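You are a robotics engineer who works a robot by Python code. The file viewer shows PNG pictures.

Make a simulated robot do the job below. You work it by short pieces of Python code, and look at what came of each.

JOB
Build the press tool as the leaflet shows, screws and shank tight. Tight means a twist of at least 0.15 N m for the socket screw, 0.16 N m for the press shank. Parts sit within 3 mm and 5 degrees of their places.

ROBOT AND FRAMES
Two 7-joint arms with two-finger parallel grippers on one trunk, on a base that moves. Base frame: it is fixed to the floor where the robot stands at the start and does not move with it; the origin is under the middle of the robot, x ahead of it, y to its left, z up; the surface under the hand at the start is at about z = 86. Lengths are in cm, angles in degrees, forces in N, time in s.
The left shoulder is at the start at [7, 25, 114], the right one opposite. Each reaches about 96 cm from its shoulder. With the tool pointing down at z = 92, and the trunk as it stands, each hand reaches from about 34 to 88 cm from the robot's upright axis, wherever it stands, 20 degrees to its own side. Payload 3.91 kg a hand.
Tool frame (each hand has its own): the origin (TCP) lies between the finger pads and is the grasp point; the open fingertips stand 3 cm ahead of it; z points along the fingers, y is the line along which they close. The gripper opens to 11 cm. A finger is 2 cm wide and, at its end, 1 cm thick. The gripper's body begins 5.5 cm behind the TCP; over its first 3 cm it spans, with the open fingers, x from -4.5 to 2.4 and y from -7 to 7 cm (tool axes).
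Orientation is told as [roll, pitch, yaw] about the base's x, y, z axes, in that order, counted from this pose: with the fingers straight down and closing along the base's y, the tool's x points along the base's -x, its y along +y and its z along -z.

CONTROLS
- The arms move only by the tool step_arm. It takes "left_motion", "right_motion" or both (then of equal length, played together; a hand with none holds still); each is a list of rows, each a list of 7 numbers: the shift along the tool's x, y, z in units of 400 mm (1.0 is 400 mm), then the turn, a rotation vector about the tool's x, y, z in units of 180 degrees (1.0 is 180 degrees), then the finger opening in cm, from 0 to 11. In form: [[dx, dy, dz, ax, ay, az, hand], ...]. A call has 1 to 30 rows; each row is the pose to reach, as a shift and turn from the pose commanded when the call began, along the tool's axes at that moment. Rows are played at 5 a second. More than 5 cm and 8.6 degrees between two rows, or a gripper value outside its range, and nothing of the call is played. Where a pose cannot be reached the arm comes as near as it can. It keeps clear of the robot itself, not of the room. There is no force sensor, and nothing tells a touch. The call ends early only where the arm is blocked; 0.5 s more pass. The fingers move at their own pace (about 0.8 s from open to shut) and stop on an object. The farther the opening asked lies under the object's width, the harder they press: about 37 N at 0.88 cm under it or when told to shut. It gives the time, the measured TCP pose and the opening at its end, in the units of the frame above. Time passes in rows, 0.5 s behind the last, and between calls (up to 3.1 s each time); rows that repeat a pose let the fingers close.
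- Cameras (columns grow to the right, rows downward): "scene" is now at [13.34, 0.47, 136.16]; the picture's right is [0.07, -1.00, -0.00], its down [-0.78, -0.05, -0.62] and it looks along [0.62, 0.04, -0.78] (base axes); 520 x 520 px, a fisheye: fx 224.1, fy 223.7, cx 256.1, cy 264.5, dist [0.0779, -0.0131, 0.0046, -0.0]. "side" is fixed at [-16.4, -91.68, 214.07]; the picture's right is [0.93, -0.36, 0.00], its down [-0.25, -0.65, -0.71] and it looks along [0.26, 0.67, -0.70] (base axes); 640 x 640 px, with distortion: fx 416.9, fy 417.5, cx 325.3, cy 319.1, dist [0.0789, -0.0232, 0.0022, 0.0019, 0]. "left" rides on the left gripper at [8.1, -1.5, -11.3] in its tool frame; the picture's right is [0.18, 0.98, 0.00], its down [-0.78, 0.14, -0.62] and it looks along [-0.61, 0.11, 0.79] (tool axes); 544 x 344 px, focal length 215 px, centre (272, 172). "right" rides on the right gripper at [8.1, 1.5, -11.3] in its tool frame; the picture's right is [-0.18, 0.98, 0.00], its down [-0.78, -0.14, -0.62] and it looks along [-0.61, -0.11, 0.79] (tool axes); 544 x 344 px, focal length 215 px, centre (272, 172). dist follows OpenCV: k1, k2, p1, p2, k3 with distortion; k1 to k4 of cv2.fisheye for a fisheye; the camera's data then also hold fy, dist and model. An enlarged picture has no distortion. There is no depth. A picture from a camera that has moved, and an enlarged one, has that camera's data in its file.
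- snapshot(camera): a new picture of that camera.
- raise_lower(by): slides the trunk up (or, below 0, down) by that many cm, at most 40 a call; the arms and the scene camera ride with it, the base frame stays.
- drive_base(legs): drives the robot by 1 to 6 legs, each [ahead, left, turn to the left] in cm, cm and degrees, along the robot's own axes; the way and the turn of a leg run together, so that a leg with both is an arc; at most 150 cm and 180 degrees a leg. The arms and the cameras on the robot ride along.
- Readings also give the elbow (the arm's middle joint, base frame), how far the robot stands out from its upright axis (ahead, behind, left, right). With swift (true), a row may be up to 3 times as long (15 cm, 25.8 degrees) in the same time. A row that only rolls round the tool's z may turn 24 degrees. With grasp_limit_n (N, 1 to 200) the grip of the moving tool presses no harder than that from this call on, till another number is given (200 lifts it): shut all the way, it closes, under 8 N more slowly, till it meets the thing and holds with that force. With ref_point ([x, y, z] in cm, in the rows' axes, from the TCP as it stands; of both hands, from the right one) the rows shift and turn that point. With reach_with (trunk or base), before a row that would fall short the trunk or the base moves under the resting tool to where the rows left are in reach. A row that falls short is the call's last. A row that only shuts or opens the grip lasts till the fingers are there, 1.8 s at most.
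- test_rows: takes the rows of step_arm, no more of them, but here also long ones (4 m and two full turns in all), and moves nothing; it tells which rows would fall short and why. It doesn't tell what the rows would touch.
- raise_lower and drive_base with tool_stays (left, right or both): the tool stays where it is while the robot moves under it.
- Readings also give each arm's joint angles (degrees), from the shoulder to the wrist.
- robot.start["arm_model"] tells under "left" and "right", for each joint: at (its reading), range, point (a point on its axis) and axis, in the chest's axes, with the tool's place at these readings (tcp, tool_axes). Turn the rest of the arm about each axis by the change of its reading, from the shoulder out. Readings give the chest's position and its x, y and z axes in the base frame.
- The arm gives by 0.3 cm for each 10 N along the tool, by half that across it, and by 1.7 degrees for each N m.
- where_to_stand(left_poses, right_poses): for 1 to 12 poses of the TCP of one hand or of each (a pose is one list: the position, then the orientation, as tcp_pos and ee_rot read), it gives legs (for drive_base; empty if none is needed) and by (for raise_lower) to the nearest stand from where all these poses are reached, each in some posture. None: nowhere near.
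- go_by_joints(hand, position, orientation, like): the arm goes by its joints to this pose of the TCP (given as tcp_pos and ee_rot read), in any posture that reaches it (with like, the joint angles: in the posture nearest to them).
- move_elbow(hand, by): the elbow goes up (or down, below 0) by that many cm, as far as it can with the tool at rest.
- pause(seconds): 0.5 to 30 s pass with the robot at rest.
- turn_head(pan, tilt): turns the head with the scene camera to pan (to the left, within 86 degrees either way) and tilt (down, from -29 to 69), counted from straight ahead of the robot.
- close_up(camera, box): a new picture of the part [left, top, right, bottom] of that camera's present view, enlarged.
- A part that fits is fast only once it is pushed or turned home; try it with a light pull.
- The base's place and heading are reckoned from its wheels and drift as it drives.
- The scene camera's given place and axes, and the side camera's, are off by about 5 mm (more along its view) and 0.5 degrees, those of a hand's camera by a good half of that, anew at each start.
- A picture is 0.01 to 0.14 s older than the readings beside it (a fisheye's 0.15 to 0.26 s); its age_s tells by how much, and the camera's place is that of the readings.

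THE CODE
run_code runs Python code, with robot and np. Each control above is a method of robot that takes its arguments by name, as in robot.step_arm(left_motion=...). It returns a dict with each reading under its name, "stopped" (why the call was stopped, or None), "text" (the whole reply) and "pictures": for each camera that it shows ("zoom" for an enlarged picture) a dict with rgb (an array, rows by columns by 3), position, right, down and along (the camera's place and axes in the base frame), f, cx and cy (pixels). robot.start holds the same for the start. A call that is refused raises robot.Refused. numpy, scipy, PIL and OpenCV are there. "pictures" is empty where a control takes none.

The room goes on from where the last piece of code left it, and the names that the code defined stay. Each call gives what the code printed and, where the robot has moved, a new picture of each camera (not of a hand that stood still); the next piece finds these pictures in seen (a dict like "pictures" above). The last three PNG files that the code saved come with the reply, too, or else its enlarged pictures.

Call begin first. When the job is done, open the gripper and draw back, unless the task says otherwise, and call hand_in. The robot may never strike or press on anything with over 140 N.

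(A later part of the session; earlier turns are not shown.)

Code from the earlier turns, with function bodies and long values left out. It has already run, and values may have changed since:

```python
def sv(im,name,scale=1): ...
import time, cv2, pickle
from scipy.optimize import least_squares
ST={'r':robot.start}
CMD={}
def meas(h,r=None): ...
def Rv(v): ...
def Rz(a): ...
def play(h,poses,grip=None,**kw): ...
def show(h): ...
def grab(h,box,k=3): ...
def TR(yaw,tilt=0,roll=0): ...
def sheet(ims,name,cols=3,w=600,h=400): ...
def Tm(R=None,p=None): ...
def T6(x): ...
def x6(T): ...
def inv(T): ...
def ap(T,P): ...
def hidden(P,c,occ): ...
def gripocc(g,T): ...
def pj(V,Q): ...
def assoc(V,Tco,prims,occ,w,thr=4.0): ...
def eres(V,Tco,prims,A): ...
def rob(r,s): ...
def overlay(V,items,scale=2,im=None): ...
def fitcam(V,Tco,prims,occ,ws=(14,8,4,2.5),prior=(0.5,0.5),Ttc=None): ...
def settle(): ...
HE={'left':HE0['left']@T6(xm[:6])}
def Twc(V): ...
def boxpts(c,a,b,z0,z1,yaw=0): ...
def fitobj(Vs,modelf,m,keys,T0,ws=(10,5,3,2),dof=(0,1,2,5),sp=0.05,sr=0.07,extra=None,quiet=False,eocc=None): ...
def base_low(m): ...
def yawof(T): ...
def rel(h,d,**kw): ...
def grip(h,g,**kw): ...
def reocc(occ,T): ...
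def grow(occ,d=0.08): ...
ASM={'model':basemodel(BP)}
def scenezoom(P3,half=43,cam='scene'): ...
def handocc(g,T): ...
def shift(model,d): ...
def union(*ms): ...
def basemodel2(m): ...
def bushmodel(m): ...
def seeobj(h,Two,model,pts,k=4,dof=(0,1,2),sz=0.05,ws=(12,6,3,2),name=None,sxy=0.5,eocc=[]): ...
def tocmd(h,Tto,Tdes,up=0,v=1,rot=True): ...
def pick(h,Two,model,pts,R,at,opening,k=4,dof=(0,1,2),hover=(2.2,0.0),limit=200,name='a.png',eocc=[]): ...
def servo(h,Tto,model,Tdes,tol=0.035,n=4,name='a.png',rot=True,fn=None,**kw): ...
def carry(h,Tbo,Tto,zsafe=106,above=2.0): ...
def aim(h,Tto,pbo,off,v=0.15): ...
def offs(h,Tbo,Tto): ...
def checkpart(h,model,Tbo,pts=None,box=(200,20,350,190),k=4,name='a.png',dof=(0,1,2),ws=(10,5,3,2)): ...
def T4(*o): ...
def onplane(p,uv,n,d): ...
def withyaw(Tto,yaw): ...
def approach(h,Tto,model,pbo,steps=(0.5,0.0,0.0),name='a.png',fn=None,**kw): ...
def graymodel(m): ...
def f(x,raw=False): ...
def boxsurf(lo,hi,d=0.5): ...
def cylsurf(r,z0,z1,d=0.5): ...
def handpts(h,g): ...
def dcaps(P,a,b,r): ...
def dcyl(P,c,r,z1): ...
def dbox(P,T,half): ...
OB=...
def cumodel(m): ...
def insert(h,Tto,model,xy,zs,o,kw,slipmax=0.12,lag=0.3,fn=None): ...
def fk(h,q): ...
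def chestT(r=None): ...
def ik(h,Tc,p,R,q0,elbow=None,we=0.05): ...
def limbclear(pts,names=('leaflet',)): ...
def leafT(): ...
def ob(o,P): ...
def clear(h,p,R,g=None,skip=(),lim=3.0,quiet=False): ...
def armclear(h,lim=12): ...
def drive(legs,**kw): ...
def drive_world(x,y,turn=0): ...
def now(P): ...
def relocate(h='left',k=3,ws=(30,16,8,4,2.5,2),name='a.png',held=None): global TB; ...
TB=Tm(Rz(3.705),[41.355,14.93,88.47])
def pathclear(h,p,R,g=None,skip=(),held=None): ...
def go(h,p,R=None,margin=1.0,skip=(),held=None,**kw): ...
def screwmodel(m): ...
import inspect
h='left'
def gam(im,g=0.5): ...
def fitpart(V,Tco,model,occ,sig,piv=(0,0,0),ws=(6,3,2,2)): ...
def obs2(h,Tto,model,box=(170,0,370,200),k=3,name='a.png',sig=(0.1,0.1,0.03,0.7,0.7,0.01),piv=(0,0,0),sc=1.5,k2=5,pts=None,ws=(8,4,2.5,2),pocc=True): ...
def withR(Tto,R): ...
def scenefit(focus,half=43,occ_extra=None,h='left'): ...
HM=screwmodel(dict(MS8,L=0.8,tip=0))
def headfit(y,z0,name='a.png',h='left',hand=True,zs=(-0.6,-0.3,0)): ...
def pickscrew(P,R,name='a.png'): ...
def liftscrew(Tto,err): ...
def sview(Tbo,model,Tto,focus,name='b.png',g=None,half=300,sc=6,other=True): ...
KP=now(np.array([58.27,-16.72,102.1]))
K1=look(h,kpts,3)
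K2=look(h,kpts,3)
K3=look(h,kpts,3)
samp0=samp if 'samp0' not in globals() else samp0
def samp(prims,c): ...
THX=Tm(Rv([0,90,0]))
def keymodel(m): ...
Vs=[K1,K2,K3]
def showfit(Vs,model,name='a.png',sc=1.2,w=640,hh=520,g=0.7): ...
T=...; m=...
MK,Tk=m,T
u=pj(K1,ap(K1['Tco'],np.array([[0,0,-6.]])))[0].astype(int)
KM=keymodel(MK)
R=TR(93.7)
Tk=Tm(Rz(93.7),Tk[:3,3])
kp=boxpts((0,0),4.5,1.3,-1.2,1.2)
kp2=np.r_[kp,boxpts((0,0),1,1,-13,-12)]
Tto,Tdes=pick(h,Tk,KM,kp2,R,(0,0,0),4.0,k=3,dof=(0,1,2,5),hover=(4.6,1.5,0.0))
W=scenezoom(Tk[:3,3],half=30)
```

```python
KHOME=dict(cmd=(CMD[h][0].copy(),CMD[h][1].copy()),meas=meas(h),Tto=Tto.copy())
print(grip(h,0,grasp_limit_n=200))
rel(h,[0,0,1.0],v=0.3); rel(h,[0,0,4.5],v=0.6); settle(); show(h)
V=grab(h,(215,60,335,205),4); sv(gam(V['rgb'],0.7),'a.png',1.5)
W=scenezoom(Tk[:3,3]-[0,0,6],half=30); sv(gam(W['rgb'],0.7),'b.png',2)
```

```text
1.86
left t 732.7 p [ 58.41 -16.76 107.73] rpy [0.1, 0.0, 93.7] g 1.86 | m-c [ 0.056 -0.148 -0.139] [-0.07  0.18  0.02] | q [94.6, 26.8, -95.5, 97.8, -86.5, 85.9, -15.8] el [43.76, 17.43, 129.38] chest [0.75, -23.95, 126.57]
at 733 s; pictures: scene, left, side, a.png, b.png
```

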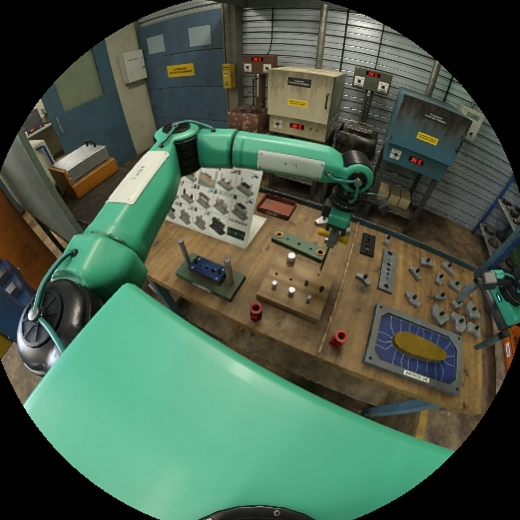

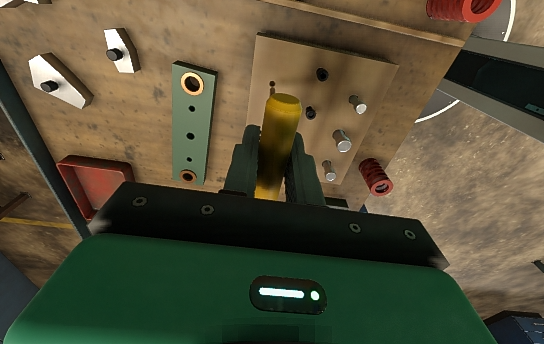

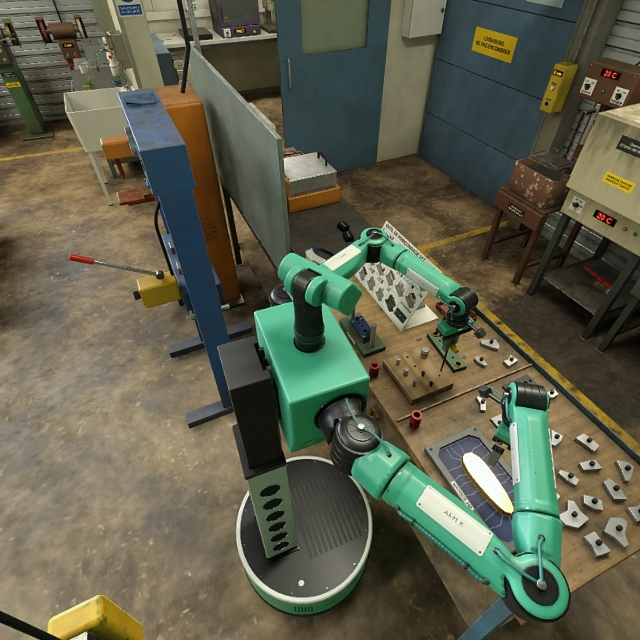

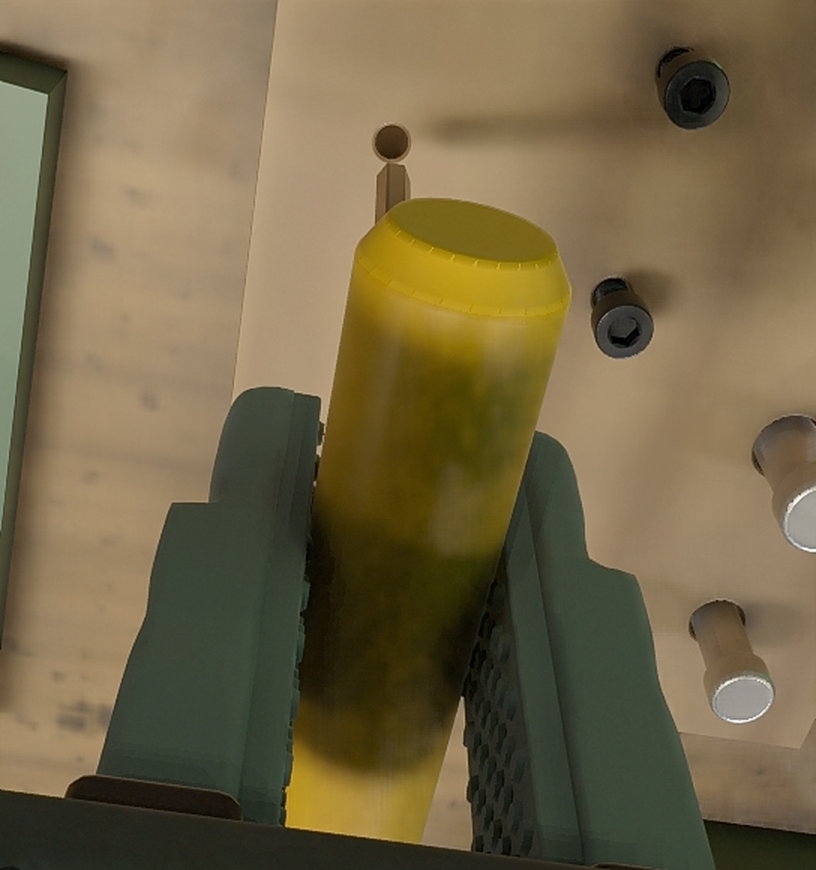

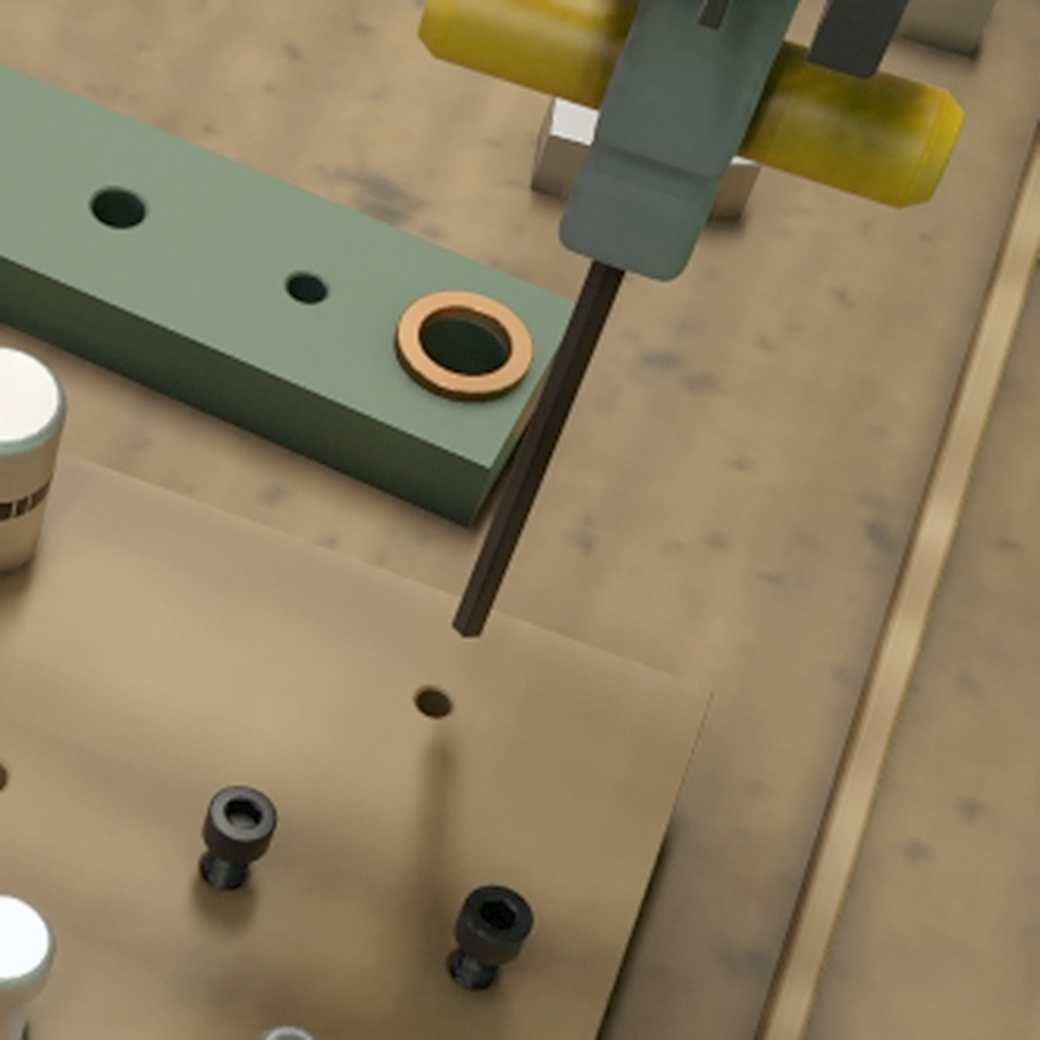

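```python
OBKEY=OB.pop('key')
MK.update(L=15.1,tip=0.001,n=40); KM=keymodel(MK)
Tto=KHOME['Tto'].copy(); Tto[1,3]=0
Tcp,e,n,x=fitpart(V,inv(HE[h])@Tto,KM,[],(0.1,0.1,0.1,0.5,0.5,0.5),ws=(8,4,2,2)); print(e,n,x)
Tto=HE[h]@Tcp; print(x6(inv(Tm(TR(0).T))@Tto), ap(Tto,[0,0,-15.1]))
sv(overlay(dict(V,rgb=gam(V['rgb'],0.7)),[(Tcp,KM[0],KM[1]+gripocc(V['g'],Tto))],1.5),'a.png')
held=ap(Tto,np.r_[cylsurf(0.35,-15.1,0),boxsurf((-4.2,-1,-1),(4.2,1,1))])
c=CMD[h][0]; go(h,[c[0],c[1],119],held=held,v=1.5)
p=ap(TB,[0,-4.7,4.575+2.5])-R@ap(Tto,[0,0,-15.1]); print(p)
go(h,[p[0],p[1],119],held=held); show(h); go(h,p,held=held,v=1.5); settle(); show(h); armclear(h)
V=grab(h,(225,40,320,130),6); sv(gam(V['rgb'],0.55),'b.png',1.5)
W=scenezoom(ap(TB,[0,-4.7,6]),half=30); sv(gam(W['rgb'],0.7),'c.png',1.5)
```

```text
0.48155249509312675 74 [-0.005 -0.024  0.056  0.128 -0.243 -0.106]
[-0.028 -0.024 -0.057  0.103 -0.24   0.088] [-0.035  0.003 15.157]
[ 41.664  10.205 110.702]
left t 739.0 p [ 41.66  10.07 118.87] rpy [0.1, 0.1, 93.7] g 1.86 | m-c [-0.004 -0.135 -0.13 ] [-0.17  0.17  0.02] | q [106.3, 74.0, -87.6, 128.8, -75.0, 101.1, -30.1] el [19.38, 39.01, 130.41] chest [0.64, -23.85, 126.68]
left t 741.3 p [ 41.68   9.92 110.39] rpy [0.1, 0.1, 93.7] g 1.86 | m-c [ 0.016 -0.285 -0.312] [-0.17  0.17  0.02] | q [97.7, 75.8, -93.6, 131.6, -86.0, 91.6, -30.6] el [18.85, 39.27, 128.61] chest [0.58, -23.74, 126.87]
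arm clear [(8.1, 'upper', 'partition'), (9.6, 'fore', 'partition')]
at 741 s; pictures: scene, left, side, a.png, b.png, c.png
```

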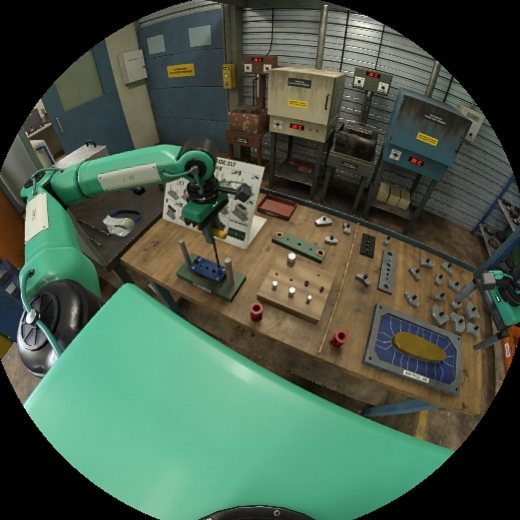

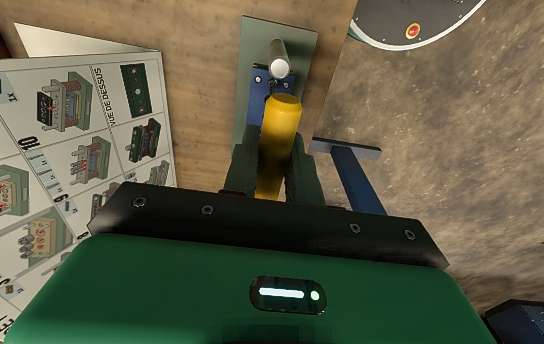

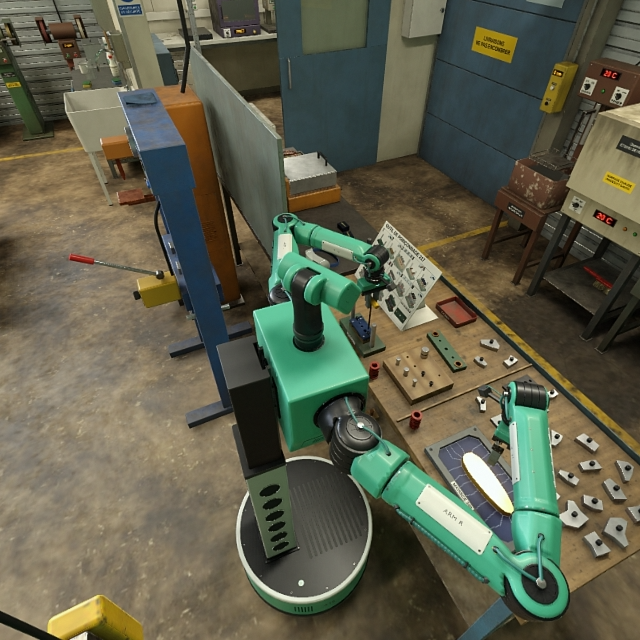

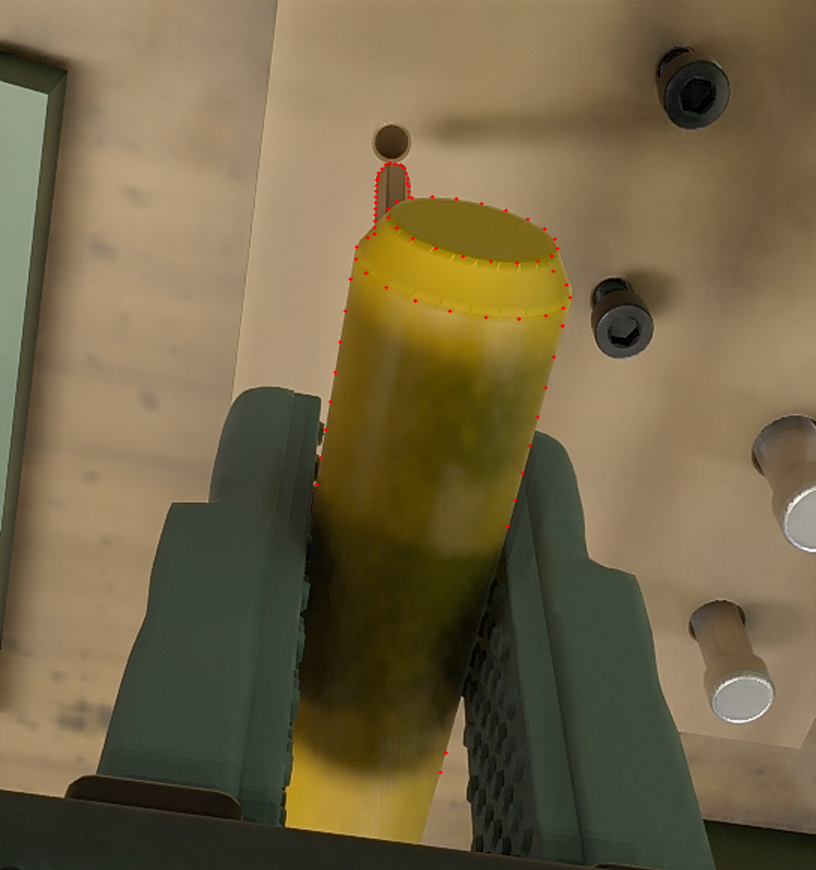

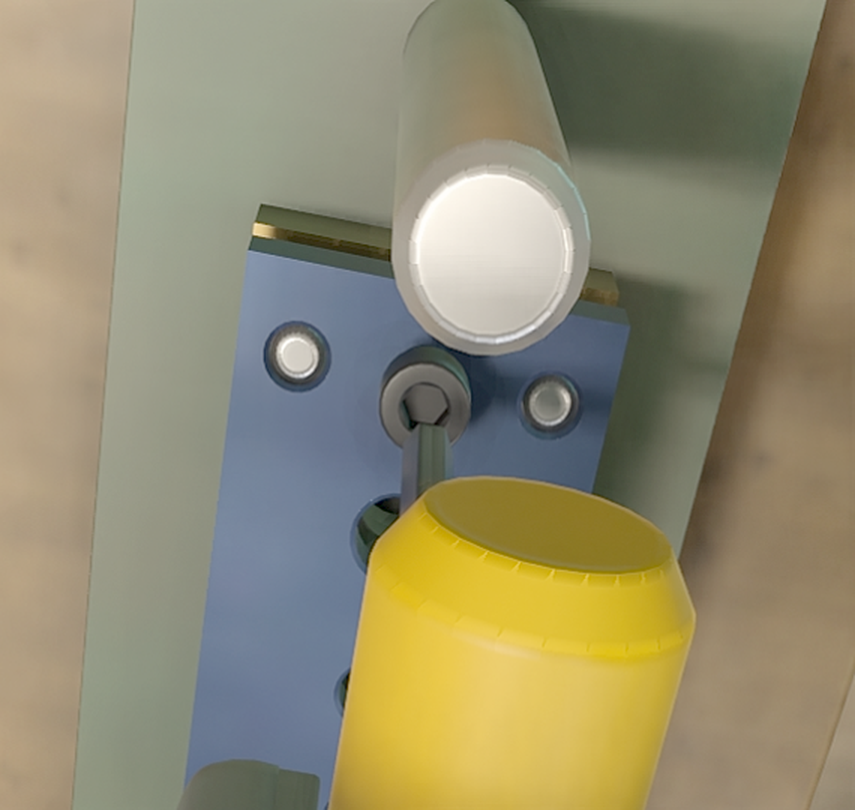

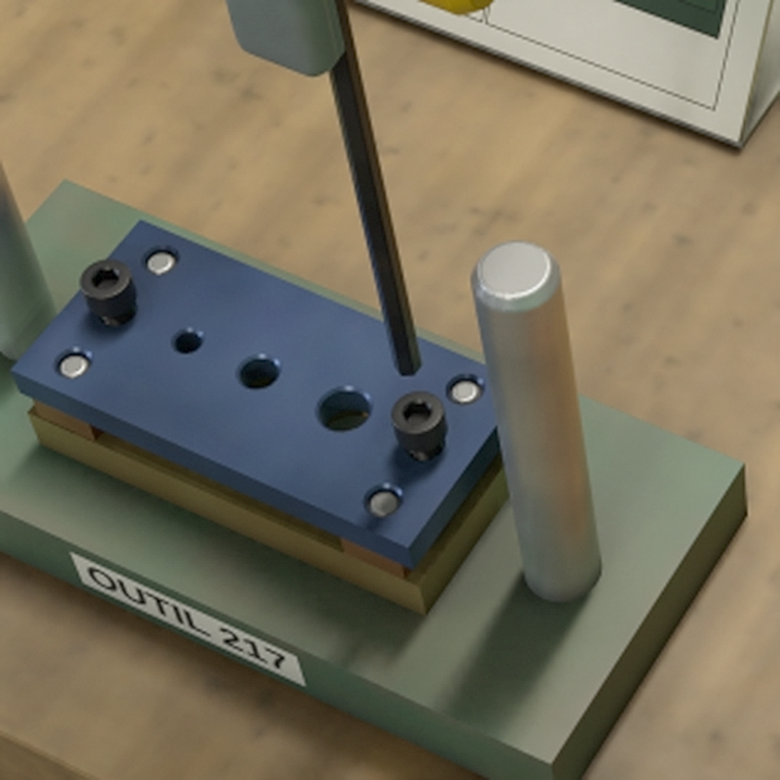

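```python
SCR={-4.7:dict(z=4.576,ph=None),4.7:dict(z=4.576,ph=None)}
def hexprims(ph,r=0.35,z=-0.03,n=4):
    A=np.radians(ph+60*np.arange(7)); C=np.c_[r*np.cos(A),r*np.sin(A),np.full(7,z)]
    return [('l',C[i],C[i+1],n) for i in range(6)]
def hexscore(V,Tch,occ,r=0.35,z=-0.03):
    g=cv2.GaussianBlur(np.log(V['rgb'].astype(np.float32).mean(2)+6),(0,0),0.8); c=inv(Tch)[:3,3]; S=[]
    for ph in np.arange(0,60,1.0):
        P,T,I=samp(hexprims(ph,r,z,7),c); ok=~hidden(P,c,occ); n=np.c_[T[:,1],-T[:,0],0*T[:,0]]; best=0
        for dr in(-0.02,0,0.02):
            a=pj(V,ap(Tch,P+n*(dr+0.025)))-0.5; b=pj(V,ap(Tch,P+n*(dr-0.025)))-0.5
            f=lambda u: cv2.remap(g,u[None,:,0].astype(np.float32),u[None,:,1].astype(np.float32),cv2.INTER_LINEAR)[0]
            d=(f(a)-f(b))*ok; best=np.maximum(best,np.array([abs(d[I==i].sum()) for i in range(6)]))
        S.append(best.sum()/max(ok.sum(),1))
    S=np.array(S); a=np.radians(np.arange(60)*6); z1=(S*np.exp(1j*a)).sum()
    return float(np.degrees(np.angle(z1))/6%60),int(S.argmax()),abs(z1)/S.sum()
def heads(skip=None,d=0.12):
    return [('y',(0,y),0.65+d,s['z']-1.4,s['z']+d) for y,s in SCR.items() if y!=skip]
def keyobs(y,Tto,name='a.png',freeL=False,hexa=False,sig=(0.05,0.05,0.03,0.4,0.4,1.5),fz=0.15,quiet=False,box=(170,0,370,200)):
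    H=HE[h]; bm=ASM['model']; V=grab(h,box,3); Tcp0=inv(H)@Tto
    u=pj(V,ap(Tcp0,np.array([[0,0,-MK['L']]])))[0]; u=(u-[V['cx'],V['cy']])/3+[272,172]
    V6=grab(h,(u[0]-45,u[1]-30,u[0]+45,u[1]+27),6)
    W=scenezoom(ap(TB,[0,y/2,SCR[y]['z']+1.5]),43); Ts0=inv(W['Twc'])@TB; Tsb0=Ts0@ST['scorr']
    Tp=inv(Twc(V))@TB; g=V['g']
    Tcb0,e2,n2,_=fitcam(V,Tp,bm[0],bm[1]+heads()+grow(reocc(KM[1],inv(Tcp0)@Tp),0.3),ws=(8,4),prior=(0.3,0.05),Ttc=H)
    x=np.zeros(22); sig=np.array(sig)
    def un(x):
        Tcb=Tcb0@T6(x[:6]); Tsb=Tsb0@T6(x[6:12]); Tcp=Tcp0@T6(x[12:18]); Th=Tm(p=np.array([0,y,SCR[y]['z']])+x[18:21])
        return Tcb,Tsb,Tcp,inv(Tcb)@Tcp,Th,keymodel(dict(MK,L=MK['L']+x[21]))
    for w in (7,4,2.5,2):
        Tcb,Tsb,Tcp,Tbo,Th,km=un(x); Ttb=H@Tcb
        ob=bm[1]+heads()+grow(reocc(km[1],inv(Tbo)),0.2); oh=HM[1]+reocc(bm[1],Th)+grow(reocc(km[1],inv(Tbo)@Th),0.08)
        ok_=km[1]+grow(reocc(bm[1],Tbo),0.1)+reocc([('y',(0,0),0.65,-0.8,0.05)],inv(Th)@Tbo)
        S=[(V,bm[0],ob+gripocc(g,Ttb),min(w,3)),(V,km[0][:1],ok_+gripocc(g,H@Tcp),w),(V6,km[0][1:],ok_,w),(V6,HM[0],oh,min(w,5)),
           (W,bm[0],ob+handocc(g,Ttb),w),(W,km[0][1:],ok_+handocc(g,H@Tcp),w),(W,HM[0],oh,min(w,3))]
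        def Ts(x):
            Tcb,Tsb,Tcp,Tbo,Th,km=un(x)
            return [Tcb,Tcp,Tcp,Tcb@Th,Tsb,Tsb@Tbo,Tsb@Th],[bm[0],km[0][:1],km[0][1:],HM[0],bm[0],km[0][1:],HM[0]]
        As=[assoc(v,t,pr,oc,ww,3) for (v,pr,oc,ww),t in zip(S,Ts(x)[0])]
        def res(x):
            T,P=Ts(x); return [eres(s[0],t,p,A) for s,t,p,A in zip(S,T,P,As)]
        def f(x):
            Tcb,Tsb=Tcb0@T6(x[:6]),Tsb0@T6(x[6:12]); d=x6(inv(Tp)@Tcb); dt=(inv(Tcb)@inv(H))[:3,3]-(inv(Tp)@inv(H))[:3,3]; ds=x6(inv(Ts0)@Tsb)
            return np.r_[np.concatenate([rob(r,max(.4,w/5))*A['wt'] for r,A in zip(res(x),As)]),dt/0.1,d[3:]/0.07,ds[:3]/1.0,ds[3:]/0.5,x[12:18]/sig,x[18:21]/[0.02,0.02,fz],x[21]/(0.3 if freeL else 0.001)]
        x=least_squares(f,x,x_scale='jac',max_nfev=12).x
    Tcb,Tsb,Tcp,Tbo,Th,km=un(x); ST['scorr']=inv(Ts0)@Tsb; L=MK['L']+x[21]; tip=ap(Tbo,[0,0,-L]); Tn=H@Tcp
    tipt=ap(Tn,[0,0,-L]); off=ap(TB,tip)-(CMD[h][0]+CMD[h][1]@tipt); kyaw=np.degrees(np.arctan2(Tbo[1,0],Tbo[0,0]))
    tw=np.degrees(np.arctan2(Tn[1,0],-Tn[0,0]))
    o=dict(Tto=Tn,tip=tip,tipt=tipt,off=off,head=Th[:3,3],kph=(kyaw+30)%60,L=L,twist=tw,V6=V6,W=W,Tcb=Tcb,Tsb=Tsb,Tbo=Tbo,byaw=yawof(Twc(V)@Tcb))
    s=''
    if hexa: o['hex']=hexscore(V6,Tcb@Th,reocc(bm[1],Th)+grow(reocc(km[1],inv(Tbo)@Th),0.05)); s='hex %.1f/%d/%.2f'%o['hex']
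    if not quiet: print(' '.join('%.2f/%d'%(np.median(abs(r)) if len(r) else 0,len(r)) for r in res(x)))
    print('tip',tip,'head',Th[:3,3],'keyhex %.1f'%o['kph'],s,'| tip in tool',tipt,'twist %.1f'%tw,'g',g,'| off',off,'lean',(Tbo[:2,2]*57.3).round(2),'L %.2f'%L if freeL else '')
    if name:
        T,P=Ts(x); it=[(T[2],P[2],S[2][2]),(T[3],P[3]+(hexprims(o['hex'][0]) if hexa else []),S[3][2]),(T[0],P[0],S[0][2])]
        a=overlay(dict(V6,rgb=gam(V6['rgb'],0.55)),it,3); c=pj(V6,ap(T[3],np.zeros((1,3))))[0]*3; c=np.maximum(c,250).astype(int); a=a[c[1]-250:c[1]+250,c[0]-250:c[0]+250]
        b=overlay(dict(W,rgb=gam(W['rgb'],0.55)),[(T[i],P[i],S[i][2]) for i in(5,6,4)],6); c=np.maximum(pj(W,ap(T[6],np.zeros((1,3))))[0]*6,250).astype(int); b=b[c[1]-250:c[1]+250,c[0]-250:c[0]+250]
        o['im']=np.zeros((500,1000,3),np.uint8); o['im'][:a.shape[0],:a.shape[1]]=a; o['im'][:b.shape[0],500:500+b.shape[1]]=b; sv(o['im'],name)
    return o
import time; t0=time.time()
o=keyobs(-4.7,Tto,freeL=True,hexa=True); print(time.time()-t0)
```

```text
0.26/170 0.43/51 0.25/21 0.21/61 0.27/403 0.07/77 0.33/71
tip [ 0.001 -4.776  6.516] head [ 0.016 -4.705  4.568] keyhex 59.9 hex 2.7/2/0.08 | tip in tool [-0.098  0.003 15.392] twist -0.1 g 1.86 | off [-0.011 -0.157 -0.324] lean [ 0.13 -0.34] L 15.33
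24.58562970161438
at 741 s; pictures: a.png
```

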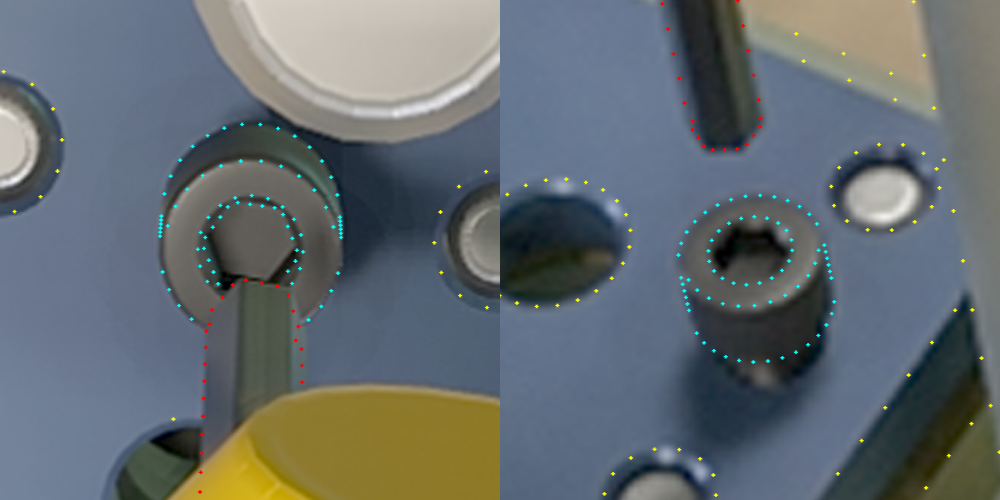

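```python
MK['L']=15.33; KM=keymodel(MK); Tto=o['Tto']; TIPT=o['tipt'].copy()
src=inspect.getsource(keyobs)
src=src.replace("""        def res(x):
            T,P=Ts(x); return [eres(s[0],t,p,A) for s,t,p,A in zip(S,T,P,As)]""","""        PP=[samp(s[1],inv(t)[:3,3])[0][A['k']] for s,t,A in zip(S,Ts(x)[0],As)]
        def res(x):
            T,P=Ts(x); return [((pj(s[0],ap(t,p))-A['x'])*A['n']).sum(1) for s,t,p,A in zip(S,T,PP,As)]""").replace("keymodel(dict(MK,L=MK['L']+x[21]))","KM")
exec(src); KSRC=src
KS_=dict(yaw=93.7)
def keypose(tipb,yaw,off):
    R=TR(yaw); return ap(TB,tipb)-np.array(off)-R@TIPT,R
def keymove(tipb,yaw,off,w=15,v=0.3,off1=None):
    """tip to tipb, hand to yaw (unwrapped), turning about the tip"""
    y0=KS_['yaw']; t0=CMD[h][0]+CMD[h][1]@TIPT; t1=ap(TB,tipb)-np.array(off)
    n=max(1,int(np.ceil(max(abs(yaw-y0)/w,np.linalg.norm(t1-t0)/v)))); P=[]
    for s in np.arange(1,n+1)/n:
        R=TR(y0+(yaw-y0)*s); P.append((t0+(t1-t0)*s-R@TIPT,R))
    m=max(1,int(170//w))
    for i in range(0,n,m): play(h,P[i:i+m]); KS_['yaw']=y0+(yaw-y0)*min(n,i+m)/n
    settle()
print([(j['range']) for j in robot.start['arm_model']['left']['joints']] if 'joints' in robot.start['arm_model']['left'] else robot.start['arm_model']['left'].get('range'))
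off=o['off']; ims=[]; t0=time.time()
for yaw in (276.5,216.5,156.5,96.5,36.5,-23.5):
    keymove([0,-4.7,5.9],yaw,off,w=8); show(h)
    o=keyobs(-4.7,Tto,hexa=True); Tto=o['Tto']; ims.append(o['im'])
print(time.time()-t0); sheet(ims,'a.png',2,900,450)
```

```text
[[-66.0, 170.0], [-23.0, 147.0], [-147.0, 147.0], [2.0, 144.0], [-164.0, 164.0], [-115.0, 115.0], [-172.0, 172.0]]
left t 747.3 p [ 41.55  10.41 109.92] rpy [0.2, 0.1, -83.6] g 1.86 | m-c [-0.105 -0.084 -0.167] [ 0.12 -0.19 -0.1 ] | q [96.2, 76.5, -93.1, 131.9, -87.3, 91.1, 151.8] el [18.1, 39.43, 128.06] chest [0.63, -23.91, 127.07]
0.15/211 0.38/50 0.49/21 0.29/59 0.31/408 0.18/69 0.32/72
tip [-0.026 -4.576  6.048] head [ 0.011 -4.717  4.607] keyhex 3.3 hex 55.9/57/0.10 | tip in tool [-0.103  0.002 15.392] twist 0.5 g 1.86 | off [-0.045 -0.029 -0.177] lean [-0.23  0.34] 
left t 749.8 p [ 41.61  10.49 110.04] rpy [0.1, 0.0, -143.5] g 1.86 | m-c [-0.136  0.033 -0.047] [-0.08 -0.06  0.  ] | q [97.8, 76.6, -94.1, 131.6, -86.4, 91.2, 91.6] el [18.38, 39.96, 127.92] chest [0.68, -23.88, 126.65]
0.22/288 0.41/50 0.52/23 0.23/58 0.25/403 0.13/71 0.33/72
tip [-0.035 -4.496  6.101] head [ 0.01  -4.718  4.575] keyhex 2.9 hex 59.3/56/0.07 | tip in tool [-0.088  0.011 15.379] twist -0.1 g 1.86 | off [-0.071  0.045 -0.137] lean [0.28 0.43] 
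left t 752.2 p [ 41.62  10.22 109.89] rpy [0.0, 0.0, 156.5] g 1.86 | m-c [-0.14  -0.14  -0.197] [0. 0. 0.] | q [96.7, 76.0, -93.1, 131.7, -86.6, 91.4, 32.2] el [18.62, 39.38, 128.27] chest [0.68, -23.89, 126.67]
0.25/351 0.61/52 0.25/22 0.20/62 0.25/406 0.15/65 0.41/72
tip [-0.109 -4.698  5.977] head [-0.006 -4.709  4.553] keyhex 2.9 hex 1.4/59/0.06 | tip in tool [-0.086  0.006 15.38 ] twist -0.0 g 1.86 | off [-0.129 -0.154 -0.26 ] lean [ 0.47 -0.04] 
left t 754.6 p [ 41.43  10.13 109.91] rpy [0.0, 0.0, 96.5] g 1.86 | m-c [-0.253 -0.17  -0.177] [0. 0. 0.] | q [93.0, 76.3, -90.0, 131.9, -87.6, 91.5, -27.8] el [18.59, 39.63, 127.86] chest [0.59, -23.9, 127.16]
0.26/185 0.37/51 0.38/22 0.23/61 0.26/403 0.12/75 0.32/72
tip [-0.113 -4.643  5.947] head [ 0.014 -4.705  4.56 ] keyhex 2.7 hex 3.8/1/0.12 | tip in tool [-0.1    0.    15.388] twist -0.1 g 1.86 | off [-0.13  -0.109 -0.282] lean [ 0.01 -0.37] 
left t 757.1 p [ 41.36  10.32 109.99] rpy [0.1, 0.0, 36.6] g 1.86 | m-c [-0.232 -0.016 -0.097] [0.08 0.06 0.1 ] | q [90.7, 76.5, -87.9, 132.1, -88.2, 91.9, -87.9] el [18.36, 39.83, 127.85] chest [0.56, -23.85, 127.47]
0.34/320 0.32/52 0.51/23 0.14/59 0.28/402 0.10/70 0.25/71
tip [-0.157 -4.511  6.061] head [ 0.006 -4.71   4.586] keyhex 2.8 hex 58.8/0/0.07 | tip in tool [-0.088  0.008 15.38 ] twist -0.2 g 1.86 | off [-0.169  0.024 -0.176] lean [-0.35 -0.38] 
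left t 759.9 p [ 41.34  10.38 109.99] rpy [0.0, 0.0, -23.2] g 1.86 | m-c [-0.238 -0.053 -0.097] [0.  0.  0.3] | q [86.7, 76.5, -84.2, 132.1, -89.0, 92.4, -147.7] el [18.45, 39.7, 127.67] chest [0.56, -23.78, 127.87]
0.22/325 0.53/51 0.97/23 0.20/57 0.34/403 0.17/64 0.28/72
tip [-0.122 -4.534  6.05 ] head [ 0.005 -4.719  4.63 ] keyhex 2.8 hex 57.8/0/0.09 | tip in tool [-0.14   0.011 15.394] twist -0.4 g 1.86 | off [-0.185  0.011 -0.172] lean [-0.46 -0.02] 
129.09041380882263
at 760 s; pictures: scene, left, side, a.png
```

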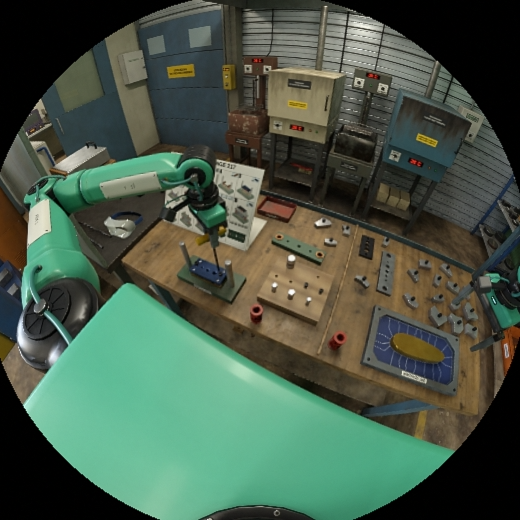

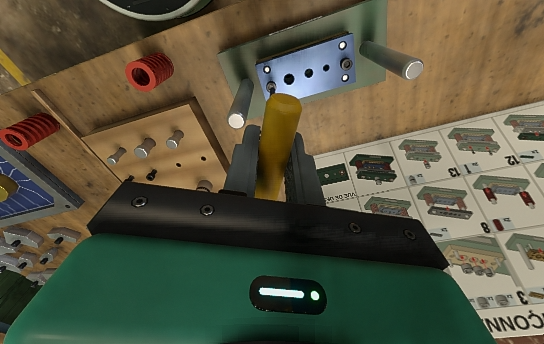

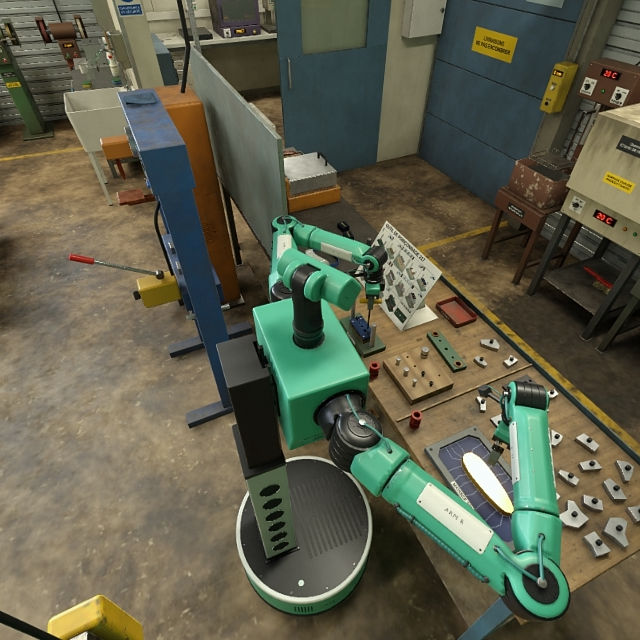

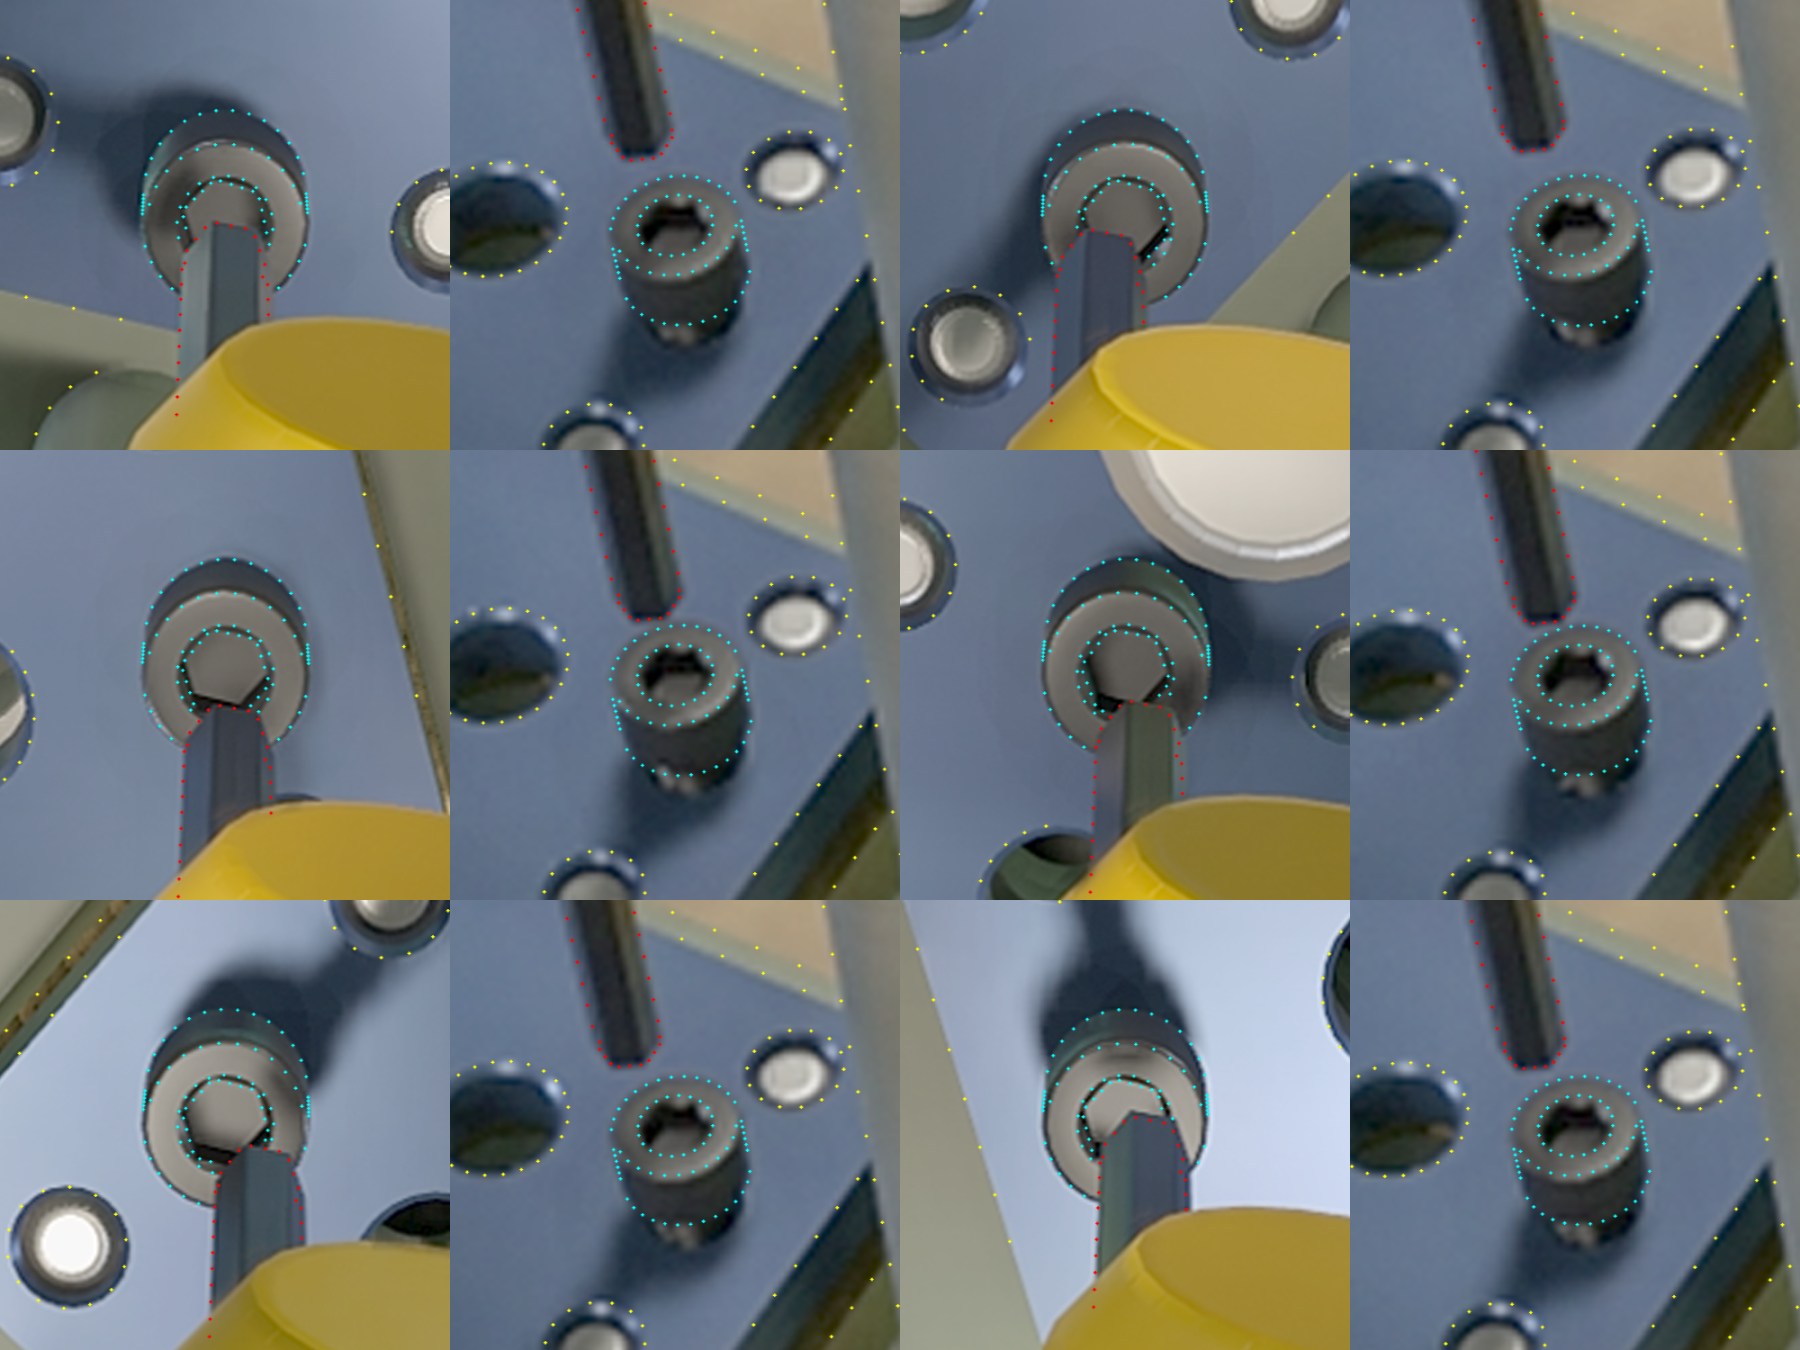

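```python
TIPT=np.array([-0.095,0.005,15.385]); y=-4.7
off=np.array([-0.08,-0.03,-0.18]); C=np.array([0.01,-4.71])
keymove([*C,5.6],273.7,off,w=15); keymove([*C,4.85],273.7,off,v=0.2); O=[]
for i in range(2):
    o=keyobs(y,Tto,hexa=True); O.append(o['off']); off=np.mean(O,0)
    if np.hypot(*(o['tip']-o['head'])[:2])<0.035: break
    keymove([*C,4.8],273.7,off,v=0.1)
keymove([*C,4.35],273.7,off,v=0.08); show(h)
o=keyobs(y,Tto)
```

```text
0.16/200 0.47/51 0.27/23 0.35/55 0.32/407 0.17/76 0.22/59
tip [-0.012 -4.721  4.771] head [ 0.015 -4.712  4.617] keyhex 0.0 hex 15.0/10/0.07 | tip in tool [-0.097  0.004 15.395] twist 0.1 g 1.86 | off [-0.101 -0.04  -0.249] lean [-0.15  0.58] 
left t 768.8 p [ 41.54  10.29 108.43] rpy [-0.1, -0.1, -86.4] g 1.86 | m-c [-0.219 -0.075 -0.024] [-0.11  0.09 -0.1 ] | q [82.2, 76.2, -82.9, 131.8, -91.9, 90.7, 148.9] el [18.82, 39.82, 127.09] chest [0.51, -23.83, 128.35]
0.15/199 0.46/52 0.34/11 0.28/55 0.31/408 0.24/65 0.27/52
tip [ 0.013 -4.758  4.508] head [ 0.016 -4.713  4.618] keyhex 0.0  | tip in tool [-0.125  0.009 15.399] twist 0.1 g 1.86 | off [-0.1   -0.057 -0.077] lean [-0.1   0.62]
at 769 s; pictures: scene, left, side, a.png
```

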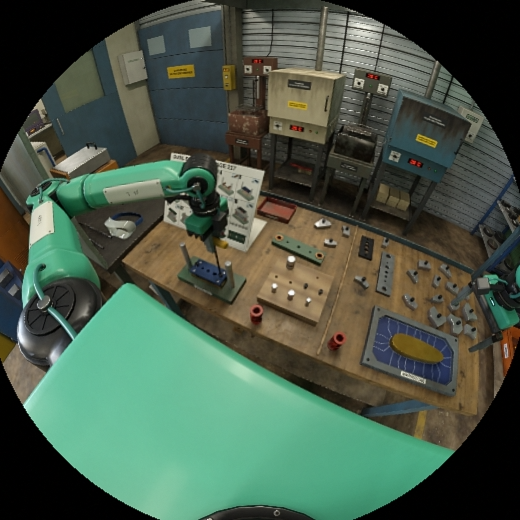

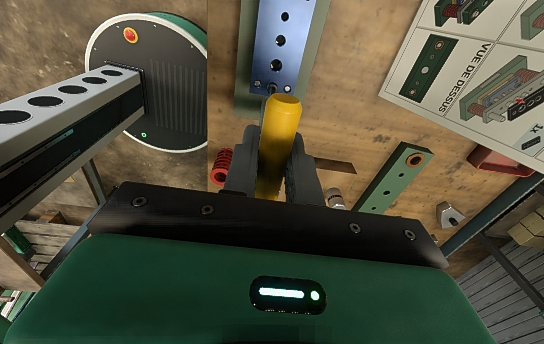

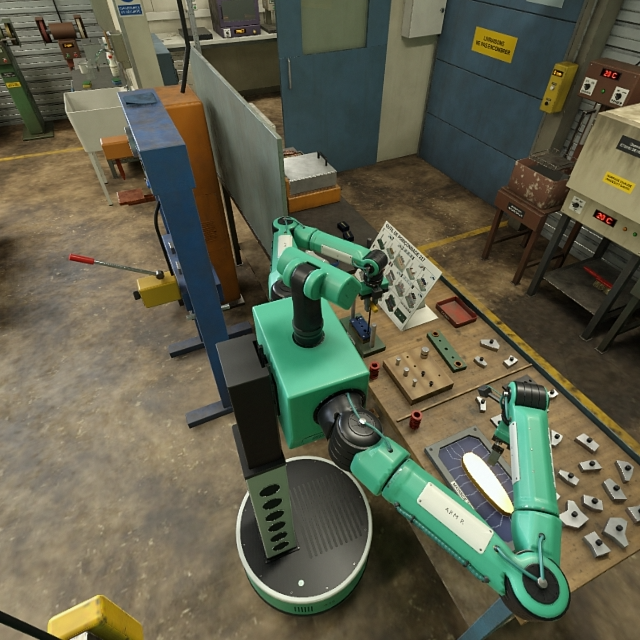

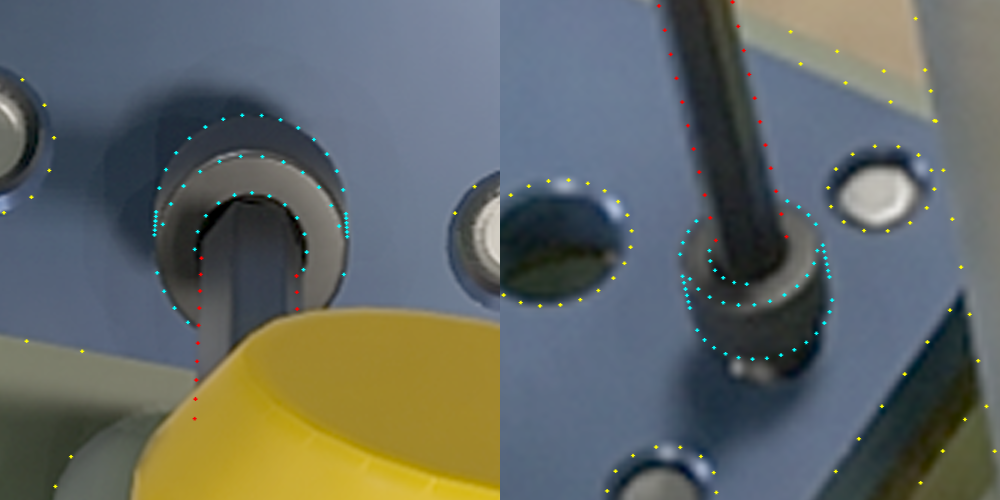

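```python
off=np.array([-0.10,-0.07,-0.22])
keymove([*C,4.3],279,off,w=2); keymove([*C,4.3],268,off,w=2); keymove([*C,4.25],273.7,off,w=2); show(h)
o=keyobs(y,Tto)
```

```text
left t 773.5 p [ 41.56  10.33 108.39] rpy [0.1, -0.2, -86.3] g 1.86 | m-c [-0.198 -0.065  0.065] [-0.19 -0.11  0.  ] | q [81.3, 76.3, -82.1, 131.8, -92.0, 90.7, 148.9] el [18.6, 39.93, 126.89] chest [0.57, -23.88, 128.37]
0.15/197 0.42/51 0.10/12 0.36/55 0.30/406 0.28/65 0.21/51
tip [ 0.006 -4.77   4.5  ] head [ 0.014 -4.713  4.611] keyhex 0.1  | tip in tool [-0.111 -0.037 15.398] twist 0.1 g 1.86 | off [-0.06  -0.111  0.043] lean [-0.08  0.65]
at 773 s; pictures: scene, side, a.png
```

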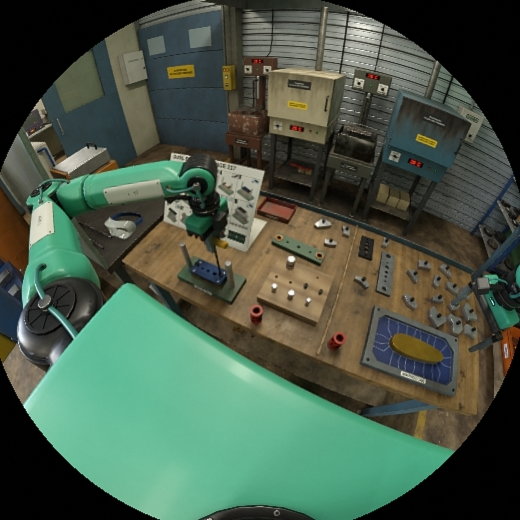

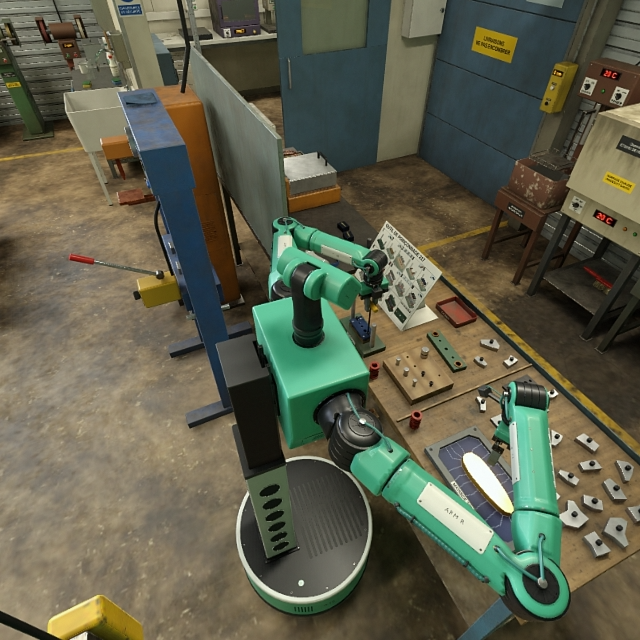

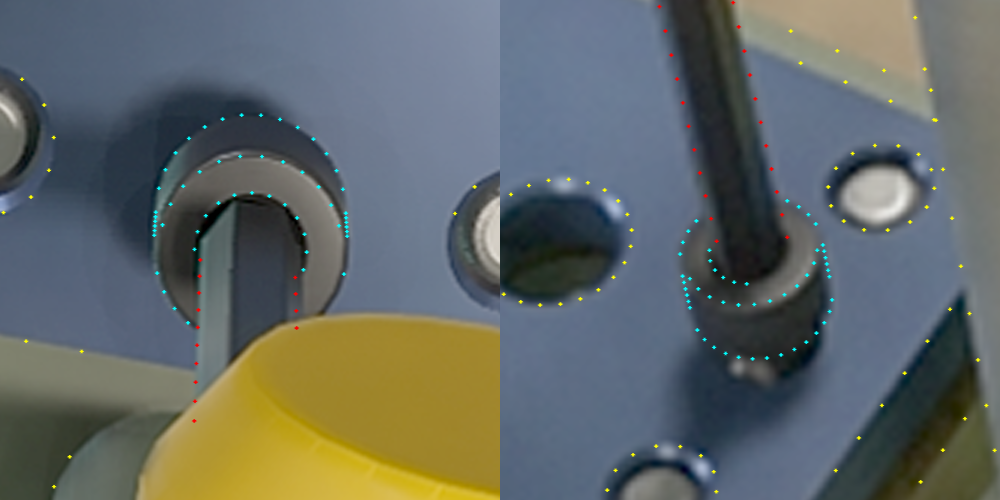

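```python
def crop6(o,sc=6,half=55,g=0.5,z=0):
    V6=o['V6']; c=pj(V6,ap(o['Tcb'],o['head'][None]+[0,0,z]))[0].astype(int)
    return cv2.resize(gam(V6['rgb'][c[1]-half:c[1]+half,c[0]-half:c[0]+half],g),None,fx=sc,fy=sc,interpolation=cv2.INTER_CUBIC)
a=crop6(o)
keymove([*C,4.7],273.7,off,v=0.15); o1=keyobs(y,Tto,name=None); b=crop6(o1)
keymove([C[0],C[1]-0.5,6.2],273.7,off); o=keyobs(y,Tto,hexa=True,name='b.png'); c=crop6(o)
sheet([a,b,c],'a.png',3,660,660)
```

```text
0.15/201 0.48/50 0.42/22 0.35/45 0.31/408 0.18/75 0.31/59
tip [-0.057 -4.57   4.727] head [ 0.01  -4.714  4.608] keyhex 0.1  | tip in tool [-0.064 -0.025 15.4  ] twist 0.1 g 1.86 | off [-0.145  0.036 -0.178] lean [-0.04  0.34] 
0.16/211 0.53/51 0.75/24 0.30/67 0.32/406 0.15/76 0.35/72
tip [ 0.066 -5.027  6.152] head [ 0.014 -4.718  4.613] keyhex 0.0 hex 58.7/59/0.11 | tip in tool [-0.06  -0.019 15.389] twist 0.1 g 1.86 | off [-0.029  0.083 -0.264] lean [-0.04  0.3 ]
at 777 s; pictures: scene, left, side, b.png, a.png
```

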